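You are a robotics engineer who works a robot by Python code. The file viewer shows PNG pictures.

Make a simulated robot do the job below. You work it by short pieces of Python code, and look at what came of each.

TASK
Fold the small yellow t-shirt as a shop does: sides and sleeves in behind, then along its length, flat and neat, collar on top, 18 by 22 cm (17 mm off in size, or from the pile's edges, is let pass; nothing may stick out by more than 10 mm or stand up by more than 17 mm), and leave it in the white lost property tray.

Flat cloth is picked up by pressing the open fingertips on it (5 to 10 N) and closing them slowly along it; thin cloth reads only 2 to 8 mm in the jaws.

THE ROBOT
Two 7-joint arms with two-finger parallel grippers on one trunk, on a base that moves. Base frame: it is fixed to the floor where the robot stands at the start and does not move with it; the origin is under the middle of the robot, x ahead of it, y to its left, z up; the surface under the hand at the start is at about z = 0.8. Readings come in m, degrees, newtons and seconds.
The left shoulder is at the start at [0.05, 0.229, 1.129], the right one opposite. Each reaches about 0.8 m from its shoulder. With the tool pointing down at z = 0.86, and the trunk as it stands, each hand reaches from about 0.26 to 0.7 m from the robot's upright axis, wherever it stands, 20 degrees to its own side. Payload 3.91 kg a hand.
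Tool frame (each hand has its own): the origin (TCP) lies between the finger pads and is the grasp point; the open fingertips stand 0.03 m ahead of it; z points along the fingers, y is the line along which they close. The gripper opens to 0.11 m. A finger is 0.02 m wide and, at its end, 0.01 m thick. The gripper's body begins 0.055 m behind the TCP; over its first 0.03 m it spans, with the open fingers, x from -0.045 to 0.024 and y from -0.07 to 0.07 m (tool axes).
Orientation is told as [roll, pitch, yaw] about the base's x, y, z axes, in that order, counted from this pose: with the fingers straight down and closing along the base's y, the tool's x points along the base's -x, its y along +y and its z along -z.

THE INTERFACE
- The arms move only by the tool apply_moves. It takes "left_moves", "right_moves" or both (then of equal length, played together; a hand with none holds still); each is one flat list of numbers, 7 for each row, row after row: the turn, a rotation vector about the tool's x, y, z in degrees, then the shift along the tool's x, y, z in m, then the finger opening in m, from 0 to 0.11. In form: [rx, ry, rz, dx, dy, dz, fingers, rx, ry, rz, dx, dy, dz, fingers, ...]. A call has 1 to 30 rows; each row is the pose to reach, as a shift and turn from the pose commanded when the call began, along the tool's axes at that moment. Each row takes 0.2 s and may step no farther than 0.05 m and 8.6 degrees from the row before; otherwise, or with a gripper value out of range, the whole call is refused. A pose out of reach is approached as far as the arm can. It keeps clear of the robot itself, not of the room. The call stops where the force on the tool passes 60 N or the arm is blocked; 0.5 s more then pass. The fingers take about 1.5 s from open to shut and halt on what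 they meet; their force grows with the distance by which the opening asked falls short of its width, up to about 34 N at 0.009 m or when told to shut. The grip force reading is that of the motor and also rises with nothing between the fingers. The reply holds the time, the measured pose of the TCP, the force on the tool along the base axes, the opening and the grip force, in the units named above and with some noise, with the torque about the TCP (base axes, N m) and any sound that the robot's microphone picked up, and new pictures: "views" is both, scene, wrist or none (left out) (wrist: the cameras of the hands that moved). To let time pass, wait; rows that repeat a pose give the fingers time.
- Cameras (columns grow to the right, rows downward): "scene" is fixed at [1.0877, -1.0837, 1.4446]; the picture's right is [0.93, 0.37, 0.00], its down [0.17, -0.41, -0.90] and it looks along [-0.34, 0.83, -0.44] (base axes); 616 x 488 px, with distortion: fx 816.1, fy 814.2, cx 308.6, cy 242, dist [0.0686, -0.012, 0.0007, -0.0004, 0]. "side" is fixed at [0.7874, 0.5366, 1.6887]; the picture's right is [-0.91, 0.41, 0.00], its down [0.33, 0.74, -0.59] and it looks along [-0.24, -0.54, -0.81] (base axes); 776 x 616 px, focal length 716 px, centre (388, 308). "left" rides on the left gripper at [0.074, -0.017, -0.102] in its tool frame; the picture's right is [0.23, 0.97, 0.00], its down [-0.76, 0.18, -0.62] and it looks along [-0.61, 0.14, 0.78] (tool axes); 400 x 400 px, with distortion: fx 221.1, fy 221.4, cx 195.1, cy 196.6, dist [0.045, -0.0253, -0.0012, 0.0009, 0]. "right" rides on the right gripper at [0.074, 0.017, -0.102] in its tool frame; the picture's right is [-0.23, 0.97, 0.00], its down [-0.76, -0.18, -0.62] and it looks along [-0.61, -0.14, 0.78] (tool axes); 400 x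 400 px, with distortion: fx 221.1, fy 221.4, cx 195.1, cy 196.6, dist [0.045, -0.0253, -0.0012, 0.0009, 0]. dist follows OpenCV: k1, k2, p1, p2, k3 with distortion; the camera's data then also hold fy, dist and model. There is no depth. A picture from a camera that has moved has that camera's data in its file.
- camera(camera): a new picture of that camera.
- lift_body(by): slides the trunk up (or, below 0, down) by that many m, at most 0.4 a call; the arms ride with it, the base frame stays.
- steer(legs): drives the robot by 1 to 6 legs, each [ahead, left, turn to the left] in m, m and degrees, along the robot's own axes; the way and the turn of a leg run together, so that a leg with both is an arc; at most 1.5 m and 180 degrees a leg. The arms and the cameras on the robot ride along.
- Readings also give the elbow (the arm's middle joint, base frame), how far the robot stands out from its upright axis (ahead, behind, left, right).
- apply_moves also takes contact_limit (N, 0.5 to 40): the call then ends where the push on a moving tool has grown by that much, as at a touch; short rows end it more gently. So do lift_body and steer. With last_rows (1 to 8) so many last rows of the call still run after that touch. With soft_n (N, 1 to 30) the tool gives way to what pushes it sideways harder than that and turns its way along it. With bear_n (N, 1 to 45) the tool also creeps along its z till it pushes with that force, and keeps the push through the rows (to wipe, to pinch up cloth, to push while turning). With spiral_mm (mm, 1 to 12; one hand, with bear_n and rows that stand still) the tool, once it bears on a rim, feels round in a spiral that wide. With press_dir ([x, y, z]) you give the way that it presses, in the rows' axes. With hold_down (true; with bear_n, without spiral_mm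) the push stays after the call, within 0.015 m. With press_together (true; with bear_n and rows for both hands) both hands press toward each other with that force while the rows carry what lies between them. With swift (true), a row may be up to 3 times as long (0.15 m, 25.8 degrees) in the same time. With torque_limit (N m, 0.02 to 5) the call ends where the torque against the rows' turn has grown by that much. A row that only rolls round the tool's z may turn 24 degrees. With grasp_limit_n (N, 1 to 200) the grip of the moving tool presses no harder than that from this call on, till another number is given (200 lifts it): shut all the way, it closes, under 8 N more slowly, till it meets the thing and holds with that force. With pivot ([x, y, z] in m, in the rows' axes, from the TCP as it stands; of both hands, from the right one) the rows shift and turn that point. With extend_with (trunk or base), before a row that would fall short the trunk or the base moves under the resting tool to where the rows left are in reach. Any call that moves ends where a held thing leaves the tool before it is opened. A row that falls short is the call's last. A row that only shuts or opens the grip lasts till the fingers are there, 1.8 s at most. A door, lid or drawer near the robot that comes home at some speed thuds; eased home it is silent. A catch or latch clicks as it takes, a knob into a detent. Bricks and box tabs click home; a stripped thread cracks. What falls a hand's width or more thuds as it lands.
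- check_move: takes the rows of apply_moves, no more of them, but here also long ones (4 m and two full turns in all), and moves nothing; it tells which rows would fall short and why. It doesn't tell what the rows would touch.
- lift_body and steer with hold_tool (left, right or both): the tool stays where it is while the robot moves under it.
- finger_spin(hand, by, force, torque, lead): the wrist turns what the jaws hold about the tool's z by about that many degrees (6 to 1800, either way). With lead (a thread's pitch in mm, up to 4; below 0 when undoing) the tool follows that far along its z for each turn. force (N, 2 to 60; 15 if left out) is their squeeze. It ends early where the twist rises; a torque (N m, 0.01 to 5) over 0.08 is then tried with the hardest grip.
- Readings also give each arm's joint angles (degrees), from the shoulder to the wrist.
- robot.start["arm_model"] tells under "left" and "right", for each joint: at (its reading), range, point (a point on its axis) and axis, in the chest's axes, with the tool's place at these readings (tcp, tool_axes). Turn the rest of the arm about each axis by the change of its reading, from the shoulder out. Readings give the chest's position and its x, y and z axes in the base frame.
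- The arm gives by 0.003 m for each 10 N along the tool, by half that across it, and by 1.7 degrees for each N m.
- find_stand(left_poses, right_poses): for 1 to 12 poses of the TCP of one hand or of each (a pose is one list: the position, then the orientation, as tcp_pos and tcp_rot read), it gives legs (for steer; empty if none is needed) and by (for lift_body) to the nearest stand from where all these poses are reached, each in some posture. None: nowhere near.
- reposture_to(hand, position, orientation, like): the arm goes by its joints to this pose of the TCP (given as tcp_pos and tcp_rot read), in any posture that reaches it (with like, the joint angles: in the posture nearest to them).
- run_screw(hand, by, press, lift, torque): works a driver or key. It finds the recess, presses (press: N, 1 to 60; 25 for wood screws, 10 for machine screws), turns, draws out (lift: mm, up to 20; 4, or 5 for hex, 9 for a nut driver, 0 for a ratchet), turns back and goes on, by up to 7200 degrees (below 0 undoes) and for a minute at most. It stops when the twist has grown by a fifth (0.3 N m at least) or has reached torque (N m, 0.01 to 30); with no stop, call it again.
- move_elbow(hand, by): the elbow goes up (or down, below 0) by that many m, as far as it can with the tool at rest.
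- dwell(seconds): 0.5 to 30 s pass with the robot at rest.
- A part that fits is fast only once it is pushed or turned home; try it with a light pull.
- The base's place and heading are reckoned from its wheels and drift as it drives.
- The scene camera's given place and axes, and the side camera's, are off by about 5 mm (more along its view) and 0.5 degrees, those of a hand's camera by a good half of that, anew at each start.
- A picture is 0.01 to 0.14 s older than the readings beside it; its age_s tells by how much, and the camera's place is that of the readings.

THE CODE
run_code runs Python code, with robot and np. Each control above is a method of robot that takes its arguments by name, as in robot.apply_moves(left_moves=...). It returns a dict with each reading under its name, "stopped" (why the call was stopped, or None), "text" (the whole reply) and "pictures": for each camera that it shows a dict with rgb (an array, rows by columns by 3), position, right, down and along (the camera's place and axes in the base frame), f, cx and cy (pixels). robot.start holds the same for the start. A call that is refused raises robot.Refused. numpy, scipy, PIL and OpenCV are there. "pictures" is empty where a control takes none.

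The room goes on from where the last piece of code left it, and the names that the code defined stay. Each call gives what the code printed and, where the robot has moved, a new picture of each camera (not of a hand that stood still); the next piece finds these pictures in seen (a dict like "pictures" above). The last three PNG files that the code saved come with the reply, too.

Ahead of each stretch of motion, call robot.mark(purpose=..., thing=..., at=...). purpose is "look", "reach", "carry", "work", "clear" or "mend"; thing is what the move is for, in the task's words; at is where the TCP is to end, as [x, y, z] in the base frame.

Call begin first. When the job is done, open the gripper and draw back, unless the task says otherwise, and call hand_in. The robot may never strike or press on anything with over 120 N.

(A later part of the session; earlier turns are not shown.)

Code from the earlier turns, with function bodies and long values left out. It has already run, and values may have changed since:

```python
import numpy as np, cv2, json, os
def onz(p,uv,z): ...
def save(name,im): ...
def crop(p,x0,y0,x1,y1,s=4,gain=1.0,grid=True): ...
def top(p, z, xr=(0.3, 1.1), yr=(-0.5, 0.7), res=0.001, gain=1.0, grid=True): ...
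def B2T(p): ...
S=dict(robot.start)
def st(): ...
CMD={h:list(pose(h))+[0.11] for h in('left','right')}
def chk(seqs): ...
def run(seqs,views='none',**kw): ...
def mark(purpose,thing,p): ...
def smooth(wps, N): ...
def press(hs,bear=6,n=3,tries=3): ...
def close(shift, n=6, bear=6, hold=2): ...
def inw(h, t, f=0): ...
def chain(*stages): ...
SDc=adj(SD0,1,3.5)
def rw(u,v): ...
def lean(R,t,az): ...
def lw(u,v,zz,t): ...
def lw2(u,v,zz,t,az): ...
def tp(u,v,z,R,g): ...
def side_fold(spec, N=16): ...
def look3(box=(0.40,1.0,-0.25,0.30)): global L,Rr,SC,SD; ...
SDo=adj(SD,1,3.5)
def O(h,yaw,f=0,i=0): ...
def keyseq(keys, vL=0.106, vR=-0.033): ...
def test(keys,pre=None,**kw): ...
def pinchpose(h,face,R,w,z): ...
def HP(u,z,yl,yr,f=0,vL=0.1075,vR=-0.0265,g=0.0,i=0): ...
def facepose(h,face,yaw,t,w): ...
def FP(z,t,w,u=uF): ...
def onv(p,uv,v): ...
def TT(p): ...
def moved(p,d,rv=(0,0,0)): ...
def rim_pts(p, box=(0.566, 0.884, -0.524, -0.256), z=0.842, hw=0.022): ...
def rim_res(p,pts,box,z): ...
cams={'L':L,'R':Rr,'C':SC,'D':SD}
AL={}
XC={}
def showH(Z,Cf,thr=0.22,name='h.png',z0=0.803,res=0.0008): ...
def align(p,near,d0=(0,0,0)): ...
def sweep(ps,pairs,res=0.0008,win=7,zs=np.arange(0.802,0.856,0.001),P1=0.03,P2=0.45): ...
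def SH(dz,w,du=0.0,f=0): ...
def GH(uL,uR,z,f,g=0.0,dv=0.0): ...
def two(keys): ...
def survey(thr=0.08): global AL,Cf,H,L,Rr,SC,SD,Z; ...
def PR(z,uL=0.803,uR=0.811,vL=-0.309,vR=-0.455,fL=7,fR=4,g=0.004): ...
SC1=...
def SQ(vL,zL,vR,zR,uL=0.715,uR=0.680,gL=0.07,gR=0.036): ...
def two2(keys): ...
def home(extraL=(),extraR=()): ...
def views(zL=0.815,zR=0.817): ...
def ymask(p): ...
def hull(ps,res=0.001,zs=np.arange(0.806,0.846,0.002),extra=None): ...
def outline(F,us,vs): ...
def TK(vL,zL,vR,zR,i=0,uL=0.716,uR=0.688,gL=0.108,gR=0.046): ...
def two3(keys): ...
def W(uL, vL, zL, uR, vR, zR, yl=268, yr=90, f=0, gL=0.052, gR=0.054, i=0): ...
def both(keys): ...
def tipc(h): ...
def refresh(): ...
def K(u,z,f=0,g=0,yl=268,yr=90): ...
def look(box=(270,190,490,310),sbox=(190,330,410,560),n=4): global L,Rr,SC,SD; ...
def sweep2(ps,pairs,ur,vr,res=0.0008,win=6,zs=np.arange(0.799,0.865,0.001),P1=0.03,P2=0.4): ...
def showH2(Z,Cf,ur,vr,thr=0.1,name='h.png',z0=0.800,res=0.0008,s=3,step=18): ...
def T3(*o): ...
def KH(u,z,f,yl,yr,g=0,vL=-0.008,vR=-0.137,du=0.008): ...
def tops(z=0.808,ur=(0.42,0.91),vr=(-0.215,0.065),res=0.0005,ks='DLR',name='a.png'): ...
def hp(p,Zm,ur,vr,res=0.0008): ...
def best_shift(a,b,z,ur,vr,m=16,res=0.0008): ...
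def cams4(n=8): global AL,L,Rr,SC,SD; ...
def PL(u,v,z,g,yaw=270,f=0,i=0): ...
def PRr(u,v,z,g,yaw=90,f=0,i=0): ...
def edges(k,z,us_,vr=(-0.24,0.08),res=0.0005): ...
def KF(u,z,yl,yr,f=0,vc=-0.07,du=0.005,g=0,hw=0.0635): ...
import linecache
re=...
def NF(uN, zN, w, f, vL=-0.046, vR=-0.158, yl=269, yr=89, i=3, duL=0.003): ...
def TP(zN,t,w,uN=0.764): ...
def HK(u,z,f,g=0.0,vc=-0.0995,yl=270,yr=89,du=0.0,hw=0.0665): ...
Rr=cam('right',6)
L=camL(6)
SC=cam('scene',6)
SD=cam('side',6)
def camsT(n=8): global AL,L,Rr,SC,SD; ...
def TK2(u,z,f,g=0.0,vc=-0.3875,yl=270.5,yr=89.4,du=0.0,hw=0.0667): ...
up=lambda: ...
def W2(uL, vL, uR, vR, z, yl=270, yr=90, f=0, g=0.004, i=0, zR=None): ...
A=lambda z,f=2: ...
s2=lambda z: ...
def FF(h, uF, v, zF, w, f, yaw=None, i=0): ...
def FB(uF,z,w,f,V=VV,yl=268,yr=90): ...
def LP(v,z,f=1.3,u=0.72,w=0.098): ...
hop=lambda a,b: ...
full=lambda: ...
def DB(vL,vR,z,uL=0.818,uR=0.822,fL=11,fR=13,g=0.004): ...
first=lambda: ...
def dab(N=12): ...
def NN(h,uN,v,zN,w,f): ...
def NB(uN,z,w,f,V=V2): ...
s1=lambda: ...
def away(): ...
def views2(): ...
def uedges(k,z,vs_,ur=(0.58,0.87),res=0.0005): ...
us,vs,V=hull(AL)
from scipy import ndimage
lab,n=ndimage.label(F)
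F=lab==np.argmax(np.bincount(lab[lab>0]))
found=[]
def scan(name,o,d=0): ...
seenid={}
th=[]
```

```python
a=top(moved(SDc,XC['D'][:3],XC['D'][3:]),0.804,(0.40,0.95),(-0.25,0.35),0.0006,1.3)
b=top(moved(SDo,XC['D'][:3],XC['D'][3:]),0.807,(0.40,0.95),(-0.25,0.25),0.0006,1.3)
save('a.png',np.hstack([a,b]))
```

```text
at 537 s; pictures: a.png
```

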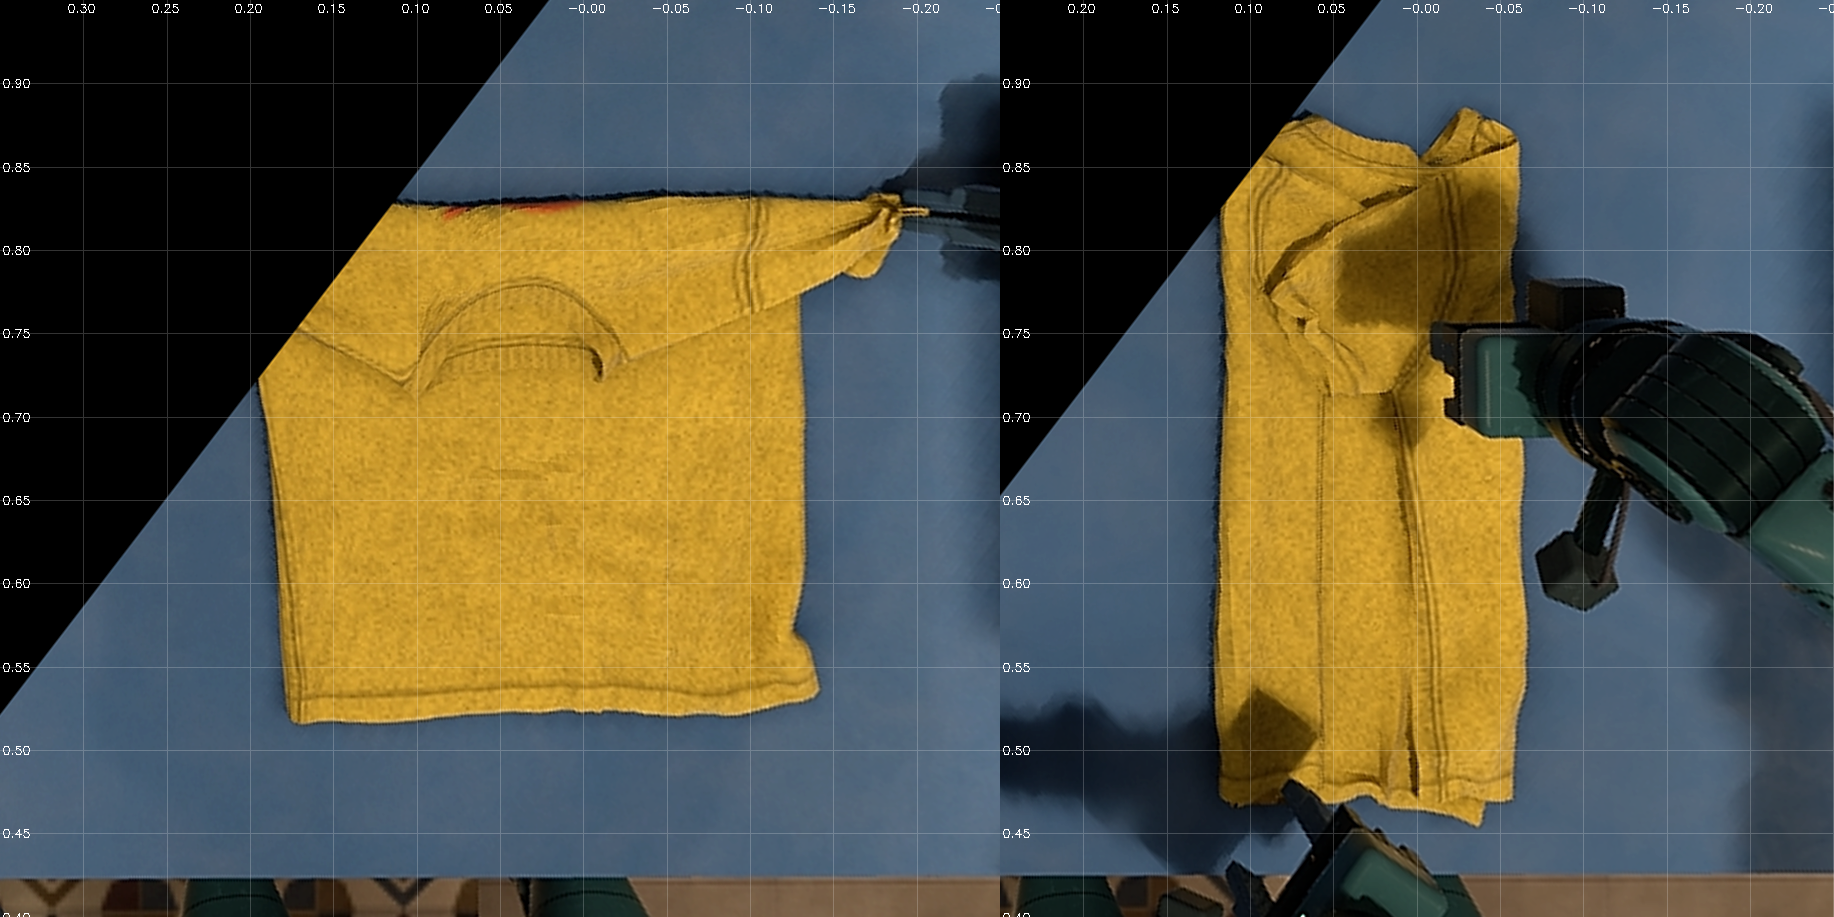

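```python
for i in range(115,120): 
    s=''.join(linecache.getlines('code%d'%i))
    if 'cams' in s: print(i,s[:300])
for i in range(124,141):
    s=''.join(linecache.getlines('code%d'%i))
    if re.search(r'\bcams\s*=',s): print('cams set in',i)
ims=[np.array(top(cams[k],0.818,(0.585,0.85),(-0.515,-0.265),0.00042,g))[:630,:595] for k,g in (('L',1.0),('R',1.1),('D',1.25))]
save('a.png',np.hstack(ims))
save('b.png',np.vstack([crop(cams['C'],230,290,450,415,5,1.1)[:620,:1100],crop(SC1,230,290,450,415,5,1.1)[:620,:1100]]))
```

```text
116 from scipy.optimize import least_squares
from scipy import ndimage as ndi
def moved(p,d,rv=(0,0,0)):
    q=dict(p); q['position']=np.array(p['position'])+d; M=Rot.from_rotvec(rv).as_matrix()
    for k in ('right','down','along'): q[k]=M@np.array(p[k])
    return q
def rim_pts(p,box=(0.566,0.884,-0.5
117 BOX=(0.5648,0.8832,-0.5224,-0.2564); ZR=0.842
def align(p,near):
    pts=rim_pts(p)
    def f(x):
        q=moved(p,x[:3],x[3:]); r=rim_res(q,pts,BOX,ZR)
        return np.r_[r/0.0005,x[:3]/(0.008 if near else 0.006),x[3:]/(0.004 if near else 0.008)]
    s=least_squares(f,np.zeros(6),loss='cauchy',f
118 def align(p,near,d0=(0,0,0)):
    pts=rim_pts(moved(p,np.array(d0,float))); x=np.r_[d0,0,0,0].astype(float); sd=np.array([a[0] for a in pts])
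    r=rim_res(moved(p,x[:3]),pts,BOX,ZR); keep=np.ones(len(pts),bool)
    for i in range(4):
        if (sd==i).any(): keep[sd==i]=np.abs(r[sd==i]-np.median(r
at 537 s; pictures: a.png, b.png
```

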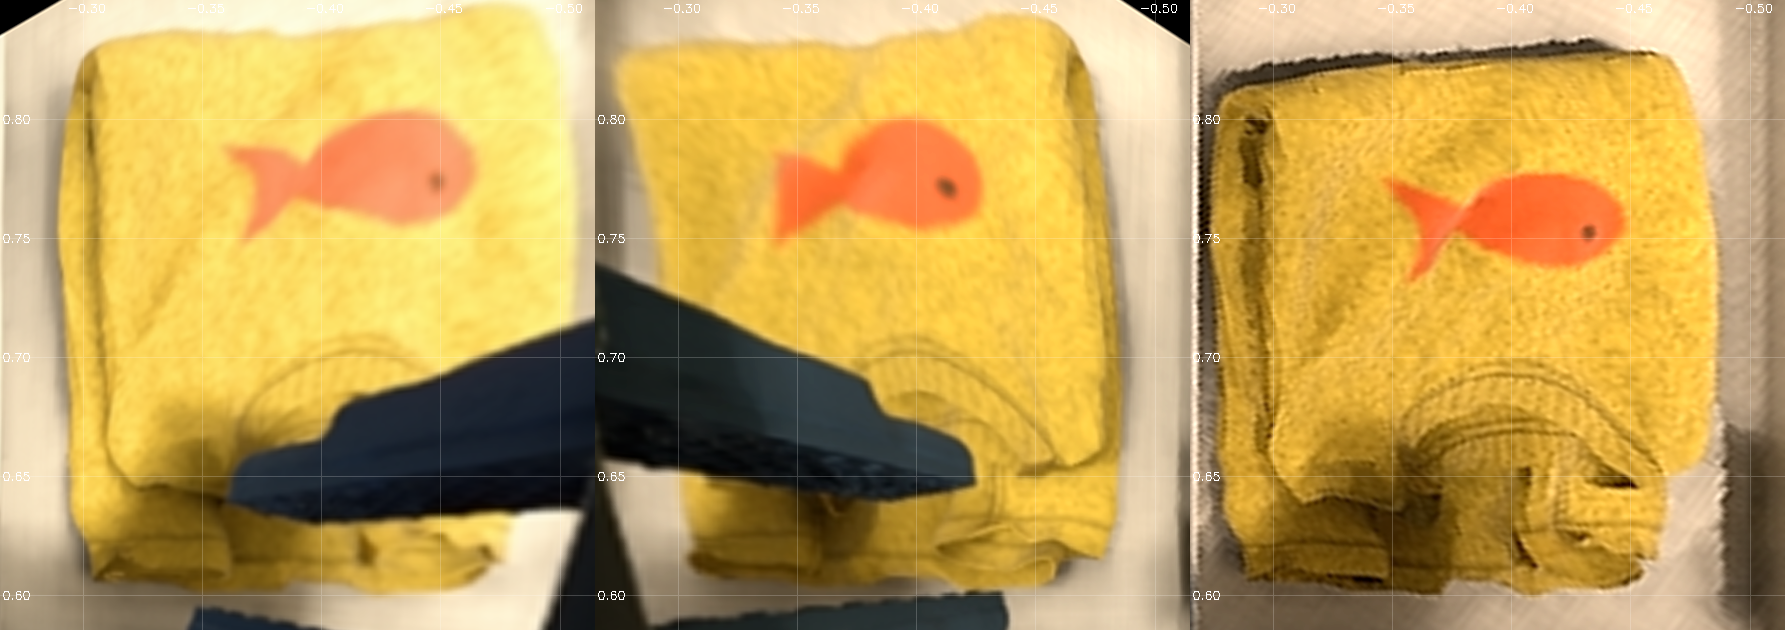

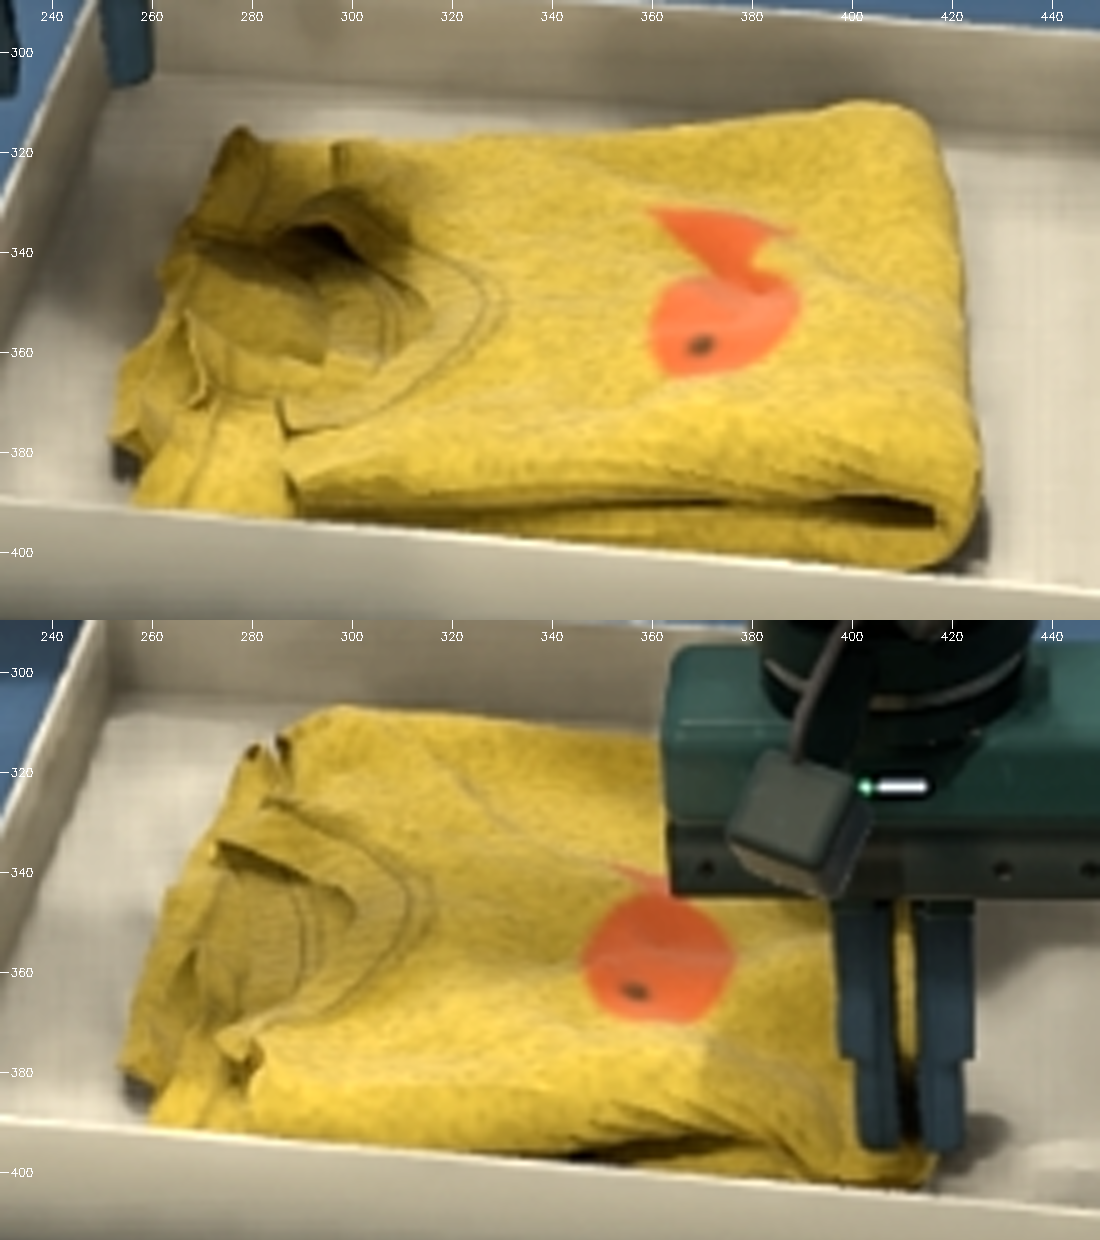

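```python
uF={'left':0.678,'right':0.688}; V3={'left':-0.2825,'right':-0.4235}
def SG(z,w,f=0,du=0.0): return (FF('left',uF['left']+du,V3['left'],z+0.0075,w,f,269),FF('right',uF['right']+du,V3['right'],z,w,f,91))
w0=0.042
sq=smooth(both([SG(0.885,0.036,2,-0.012),SG(0.85,w0),SG(0.8155,w0)]),13)
c=chk({h:sq[h]+[SG(0.812,w)[j] for w in (0.03,0.015,0.004)] for j,h in enumerate(('left','right'))}); print(c[:500]); assert 'every row' in c
mark('mend','shoulders of the folded yellow t-shirt',sq['right'][-1][0])
run(sq); press(['left','right'],3,3); st(); camsT(8)
print({h:(tipc(h).round(4),B2T(S[h+'_torque']).round(3)) for h in CMD})
save('a.png',crop(SC,245,285,365,395,9,1.2))
save('b.png',np.hstack([crop(L,100,80,280,240,4.8,1.25),crop(Rr,110,80,290,240,4.8,1.35)]))
```

```text
every row is in reach
press {'left': (np.float64(0.8502), array([ 0.1, -0.1,  1.8])), 'right': (np.float64(0.842), array([-0.9, -0.3,  1.7]))}
t 540.6 stopped None
left T [ 0.6556 -0.2815  0.8502] rpy [ -0.5   0.  -91.1] w 0.0417 gf 0.7 F [ 0.1 -0.1  1.8] q [73.6, 20.4, -83.1, 82.7, -104.9, 89.4, 150.5] el [ 0.5  -0.03  1.05]
right T [ 0.6659 -0.4237  0.842 ] rpy [-0.1  0.3 91.1] w 0.0417 gf 0.0 F [-0.9 -0.3  1.7] q [83.4, 21.1, -98.6, 80.9, 85.3, -78.4, -30.6] el [ 0.5  -0.67  1.1 ]
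chest [ 0.161 -0.344  1.132] [0.2388, -0.2968, 13.5]
{'left': (array([ 0.6553, -0.2815,  0.8202]), array([ 0.044, -0.073,  0.   ])), 'right': (array([ 0.6659, -0.4238,  0.812 ]), array([ 0.025, -0.192,  0.   ]))}
at 543 s; pictures: scene, right, left, side, a.png, b.png
```

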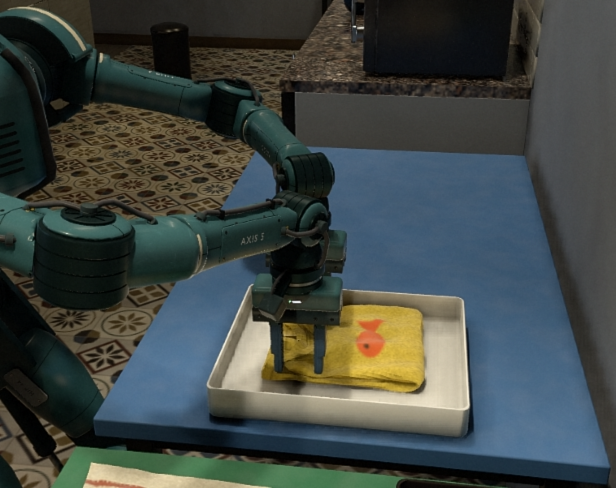

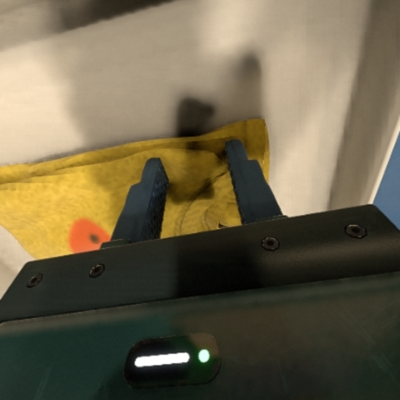

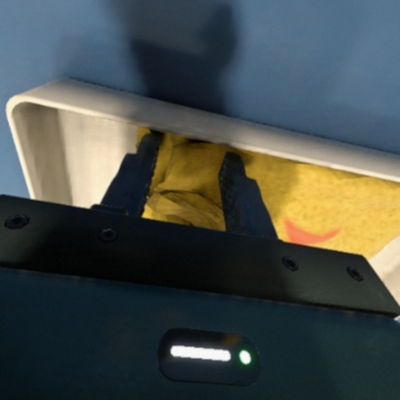

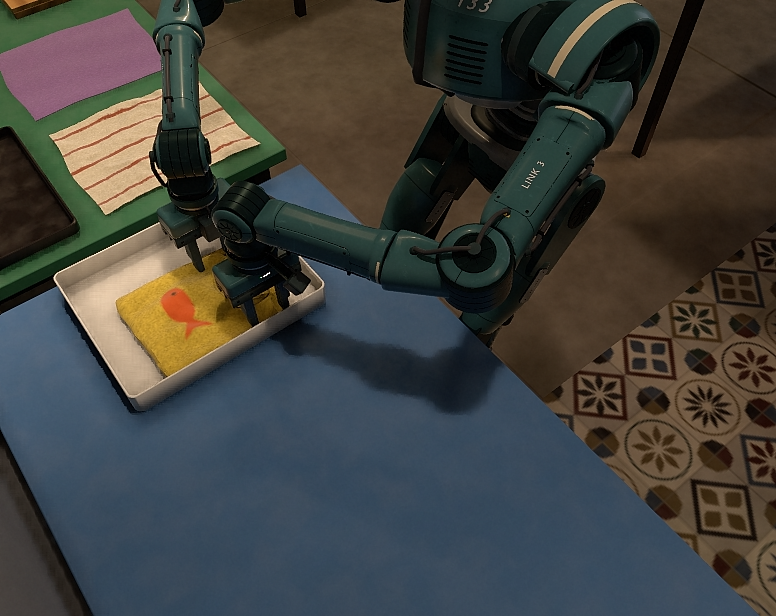

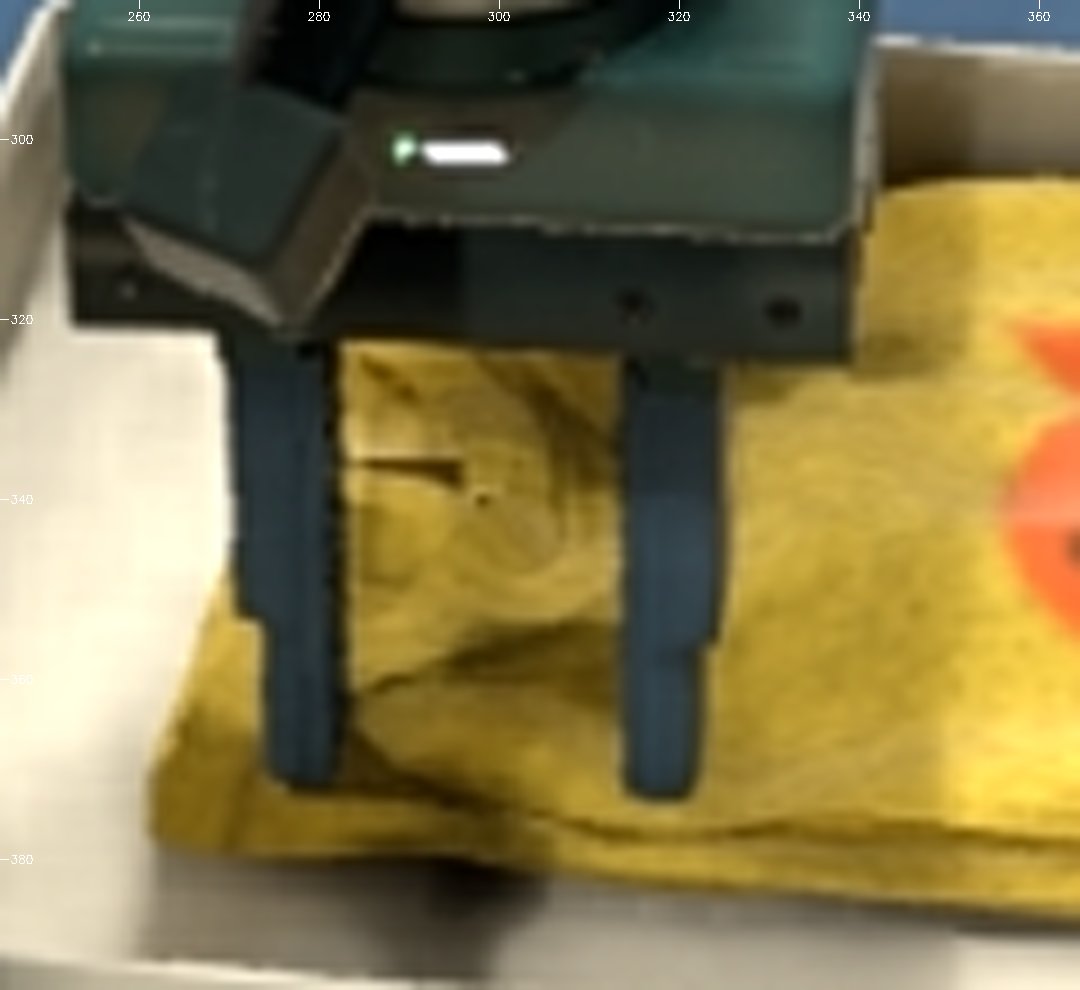

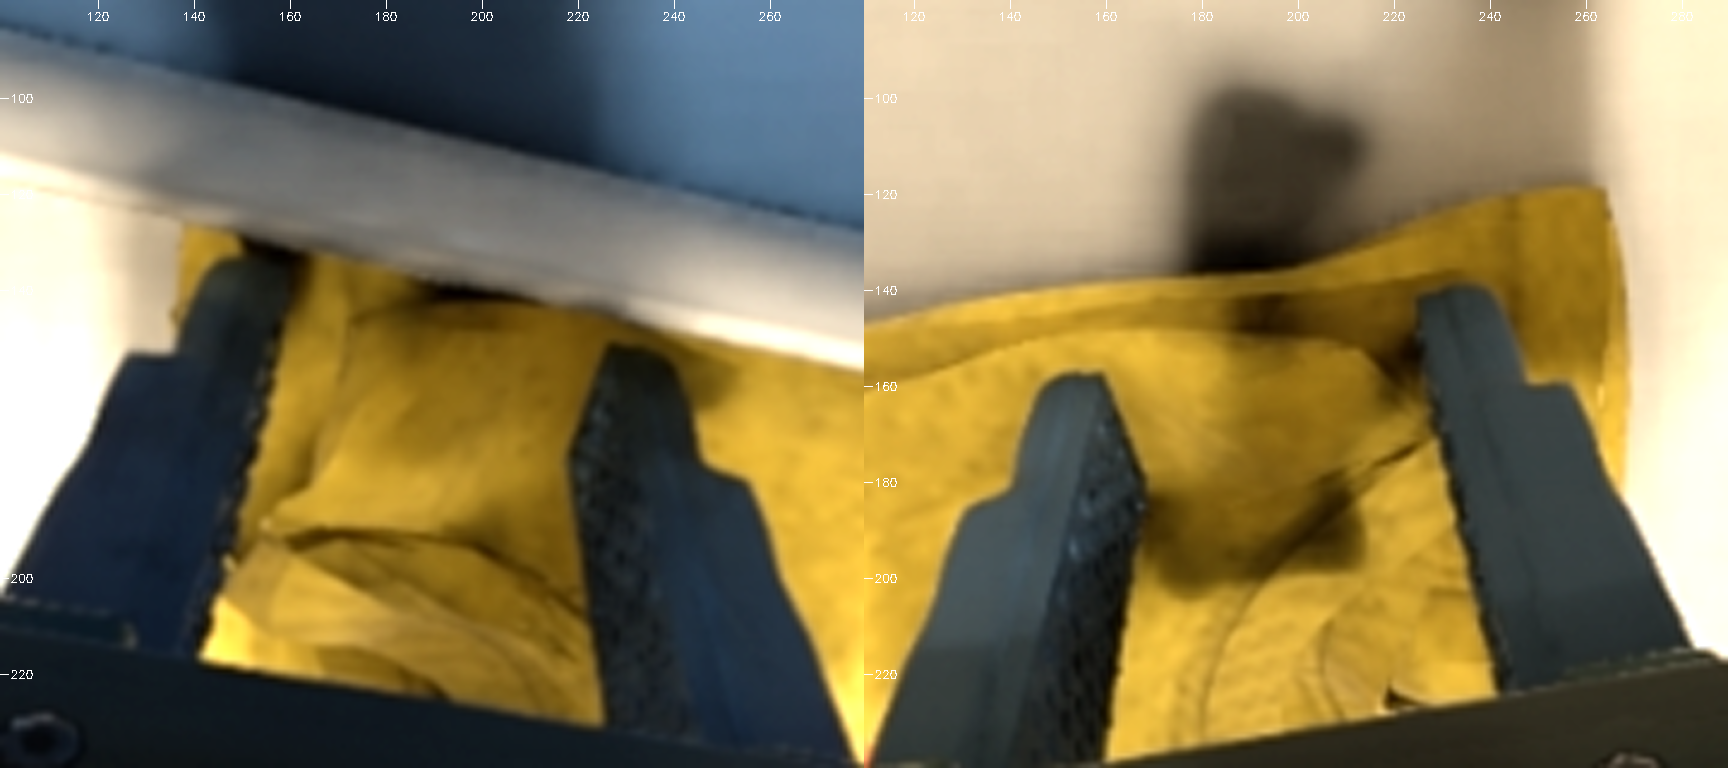

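```python
T0={h:tipc(h) for h in CMD}; fl={'left':-4.5,'right':-1.5}; yw={'left':269,'right':91}
ws=[0.042,0.034,0.026,0.018,0.010,0.0,0.0]
rows={h:[FF(h,T0[h][0]+0.021,V3[h],T0[h][2],max(w,0.004),fl[h],yw[h])[:2]+(w,) for w in ws] for h in CMD}
mark('mend','shoulders of the folded yellow t-shirt',rows['right'][-1][0])
run(rows,bear_n=3); st()
for h in CMD: CMD[h][2]=0.0
def GS(uL,uR,z,f,g=0.0,vR=-0.4235,yl=269,yr=91): return tp(uL,V3['left'],z+0.0075,O('left',yl,f),g),tp(uR,vR,z,O('right',yr,f),g)
sq=smooth(both([GS(0.676,0.686,0.83,0),GS(0.680,0.689,0.85,3)]),6)
mark('mend','collar half of the folded yellow t-shirt',sq['right'][-1][0])
run(sq); st(); camsT(8)
save('a.png',crop(SC,240,260,440,405,5.5,1.2))
save('b.png',np.hstack([crop(L,100,60,280,220,4.8,1.25),crop(Rr,110,60,290,220,4.8,1.35)]))
save('c.png',crop(SD,105,200,325,390,5,1.3))
```

```text
t 545.3 stopped None
left T [ 0.6769 -0.283   0.8494] rpy [ -4.5   0.1 -91.1] w 0.0047 gf 34.0 F [-1.  -0.3  3.4] q [74.4, 16.2, -82.3, 71.7, -101.6, 91.1, 143.9] el [ 0.5  -0.05  1.05]
right T [ 0.6856 -0.4229  0.8416] rpy [ 1.8 -0.2 90.9] w 0.0043 gf 34.0 F [-1.9 -0.3  3.1] q [82.6, 18.3, -97.2, 72.8, 87.7, -79.7, -36.2] el [ 0.51 -0.65  1.09]
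chest [ 0.16  -0.344  1.132] [0.2388, -0.2968, 13.5]
t 547.0 stopped None
left T [ 0.6785 -0.2819  0.8859] rpy [  2.9   0.3 -90.9] w 0.0047 gf 34.0 F [-0.5 -0.4 -0.3] q [77.4, 19.7, -81.7, 81.1, -105.0, 90.8, 149.6] el [ 0.5  -0.03  1.07]
right T [ 0.6877 -0.424   0.8787] rpy [-2.9 -0.1 90.8] w 0.0039 gf 33.8 F [-0.7  0.1 -0.8] q [86.2, 20.9, -95.9, 79.2, 85.4, -80.6, -32.0] el [ 0.51 -0.67  1.11]
chest [ 0.161 -0.344  1.132] [0.2388, -0.2968, 13.5]
at 550 s; pictures: scene, right, left, side, a.png, b.png, c.png
```

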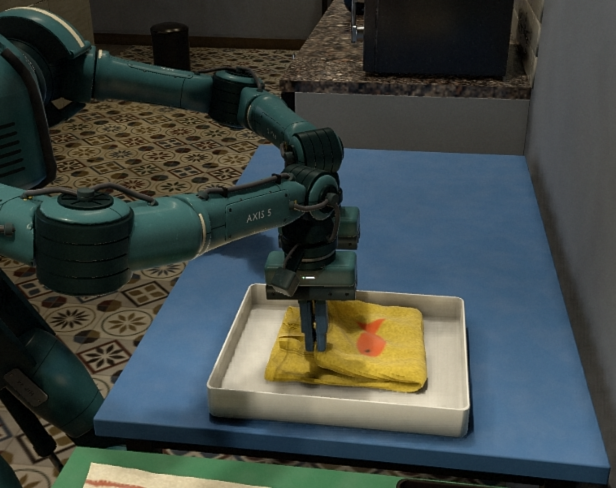

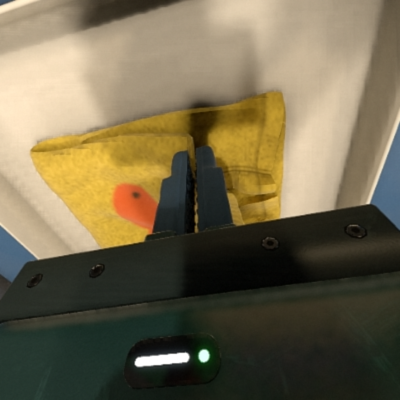

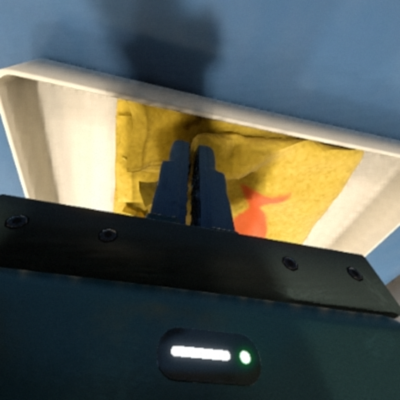

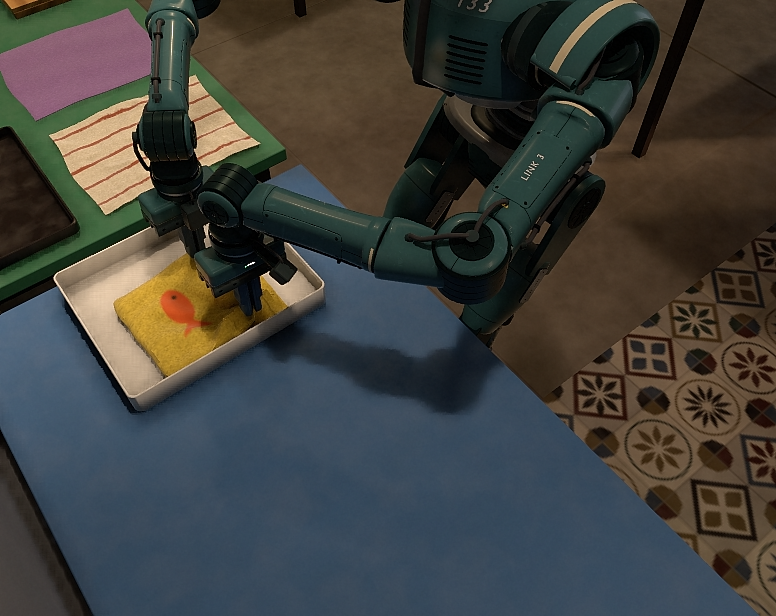

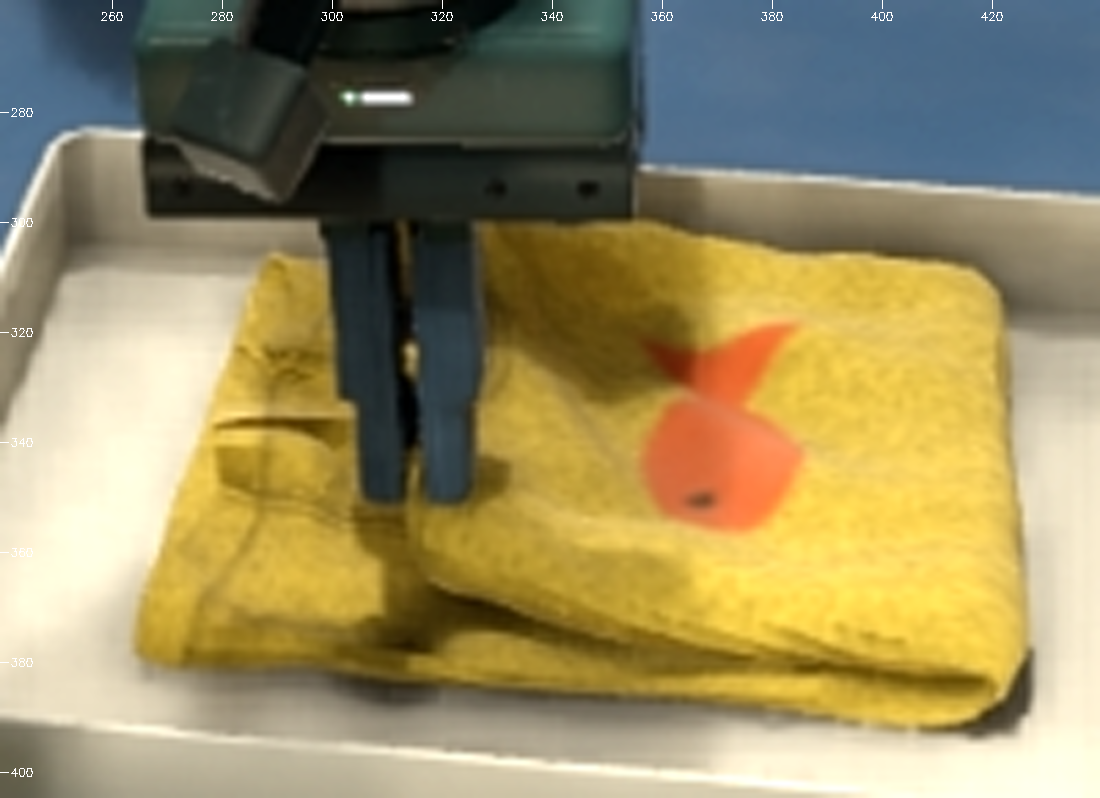

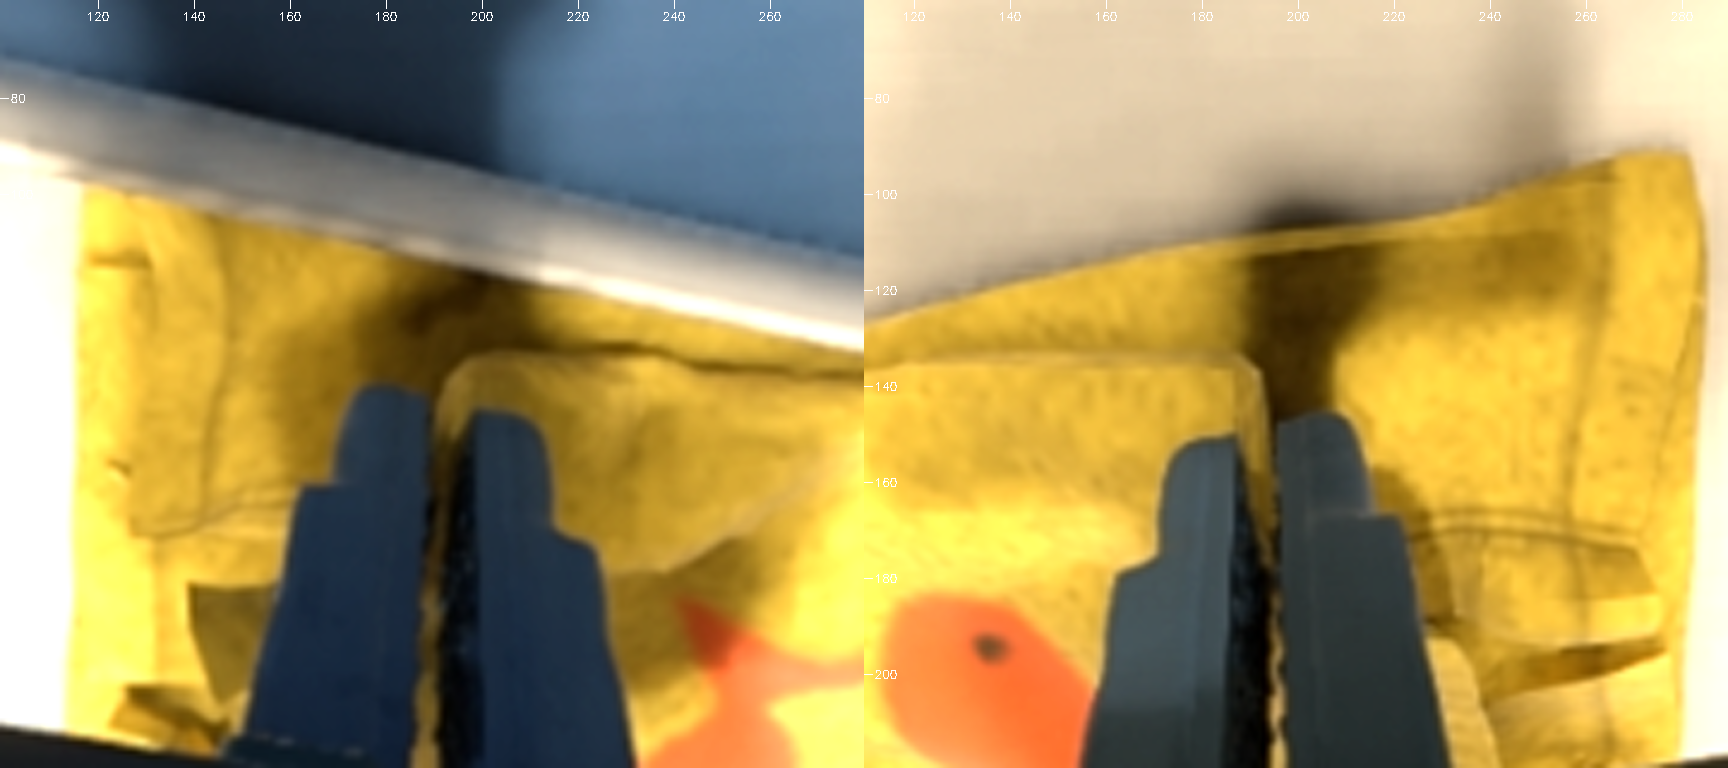

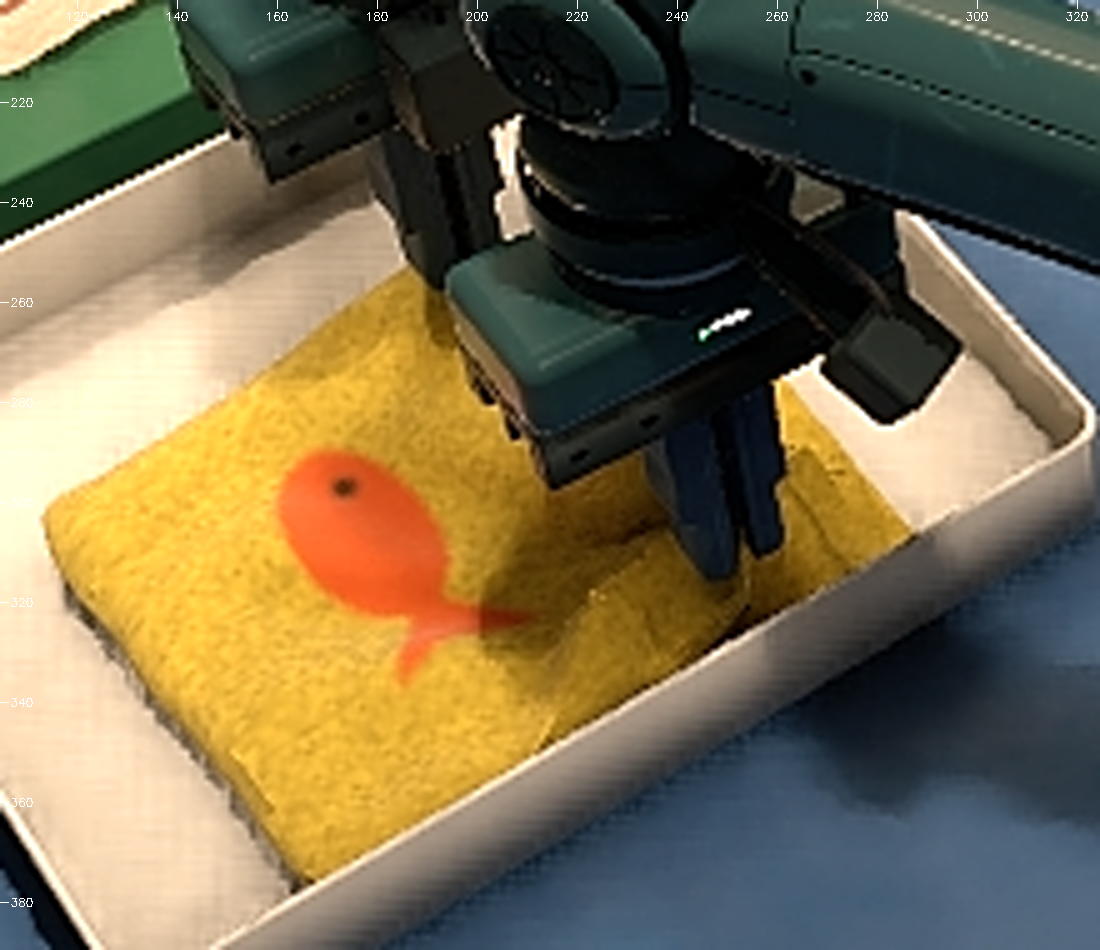

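```python
sq=smooth(both([GS(0.697,0.701,0.903,9,vR=-0.429),GS(0.708,0.706,0.947,15,vR=-0.434)]),9)
c=chk(sq); print(c[:500]); assert 'every row' in c
mark('mend','collar half of the folded yellow t-shirt',sq['right'][-1][0])
run(sq); st(); camsT(8)
save('a.png',crop(SC,240,220,450,405,5.2,1.2))
save('b.png',np.hstack([crop(L,100,40,320,240,4,1.25),crop(Rr,70,40,290,240,4,1.35)]))
save('c.png',crop(SD,105,200,325,390,5,1.3))
print(uedges('C',0.812,[-0.30,-0.35,-0.40,-0.43]))
```

```text
every row is in reach
t 551.8 stopped None
left T [ 0.7005 -0.2818  0.9815] rpy [ 14.9   0.3 -91.1] w 0.0047 gf 34.7 F [-0.1 -1.  -0.1] q [86.0, 21.2, -78.5, 86.6, -107.9, 93.2, 152.2] el [ 0.51 -0.02  1.12]
right T [ 0.6984 -0.4343  0.9739] rpy [-14.6   0.2  90.7] w 0.0039 gf 33.6 F [-0.8  0.7 -0.5] q [95.8, 25.9, -93.4, 89.2, 82.1, -82.6, -26.9] el [ 0.5  -0.69  1.16]
chest [ 0.161 -0.344  1.132] [0.2388, -0.2968, 13.5]
[(-0.3, 0.625, 0.812, 0.186), (-0.35, 0.625, 0.813, 0.188), (-0.4, 0.624, 0.819, 0.194), (-0.43, 0.623, 0.819, 0.196)]
at 553 s; pictures: scene, right, left, side, a.png, b.png, c.png
```

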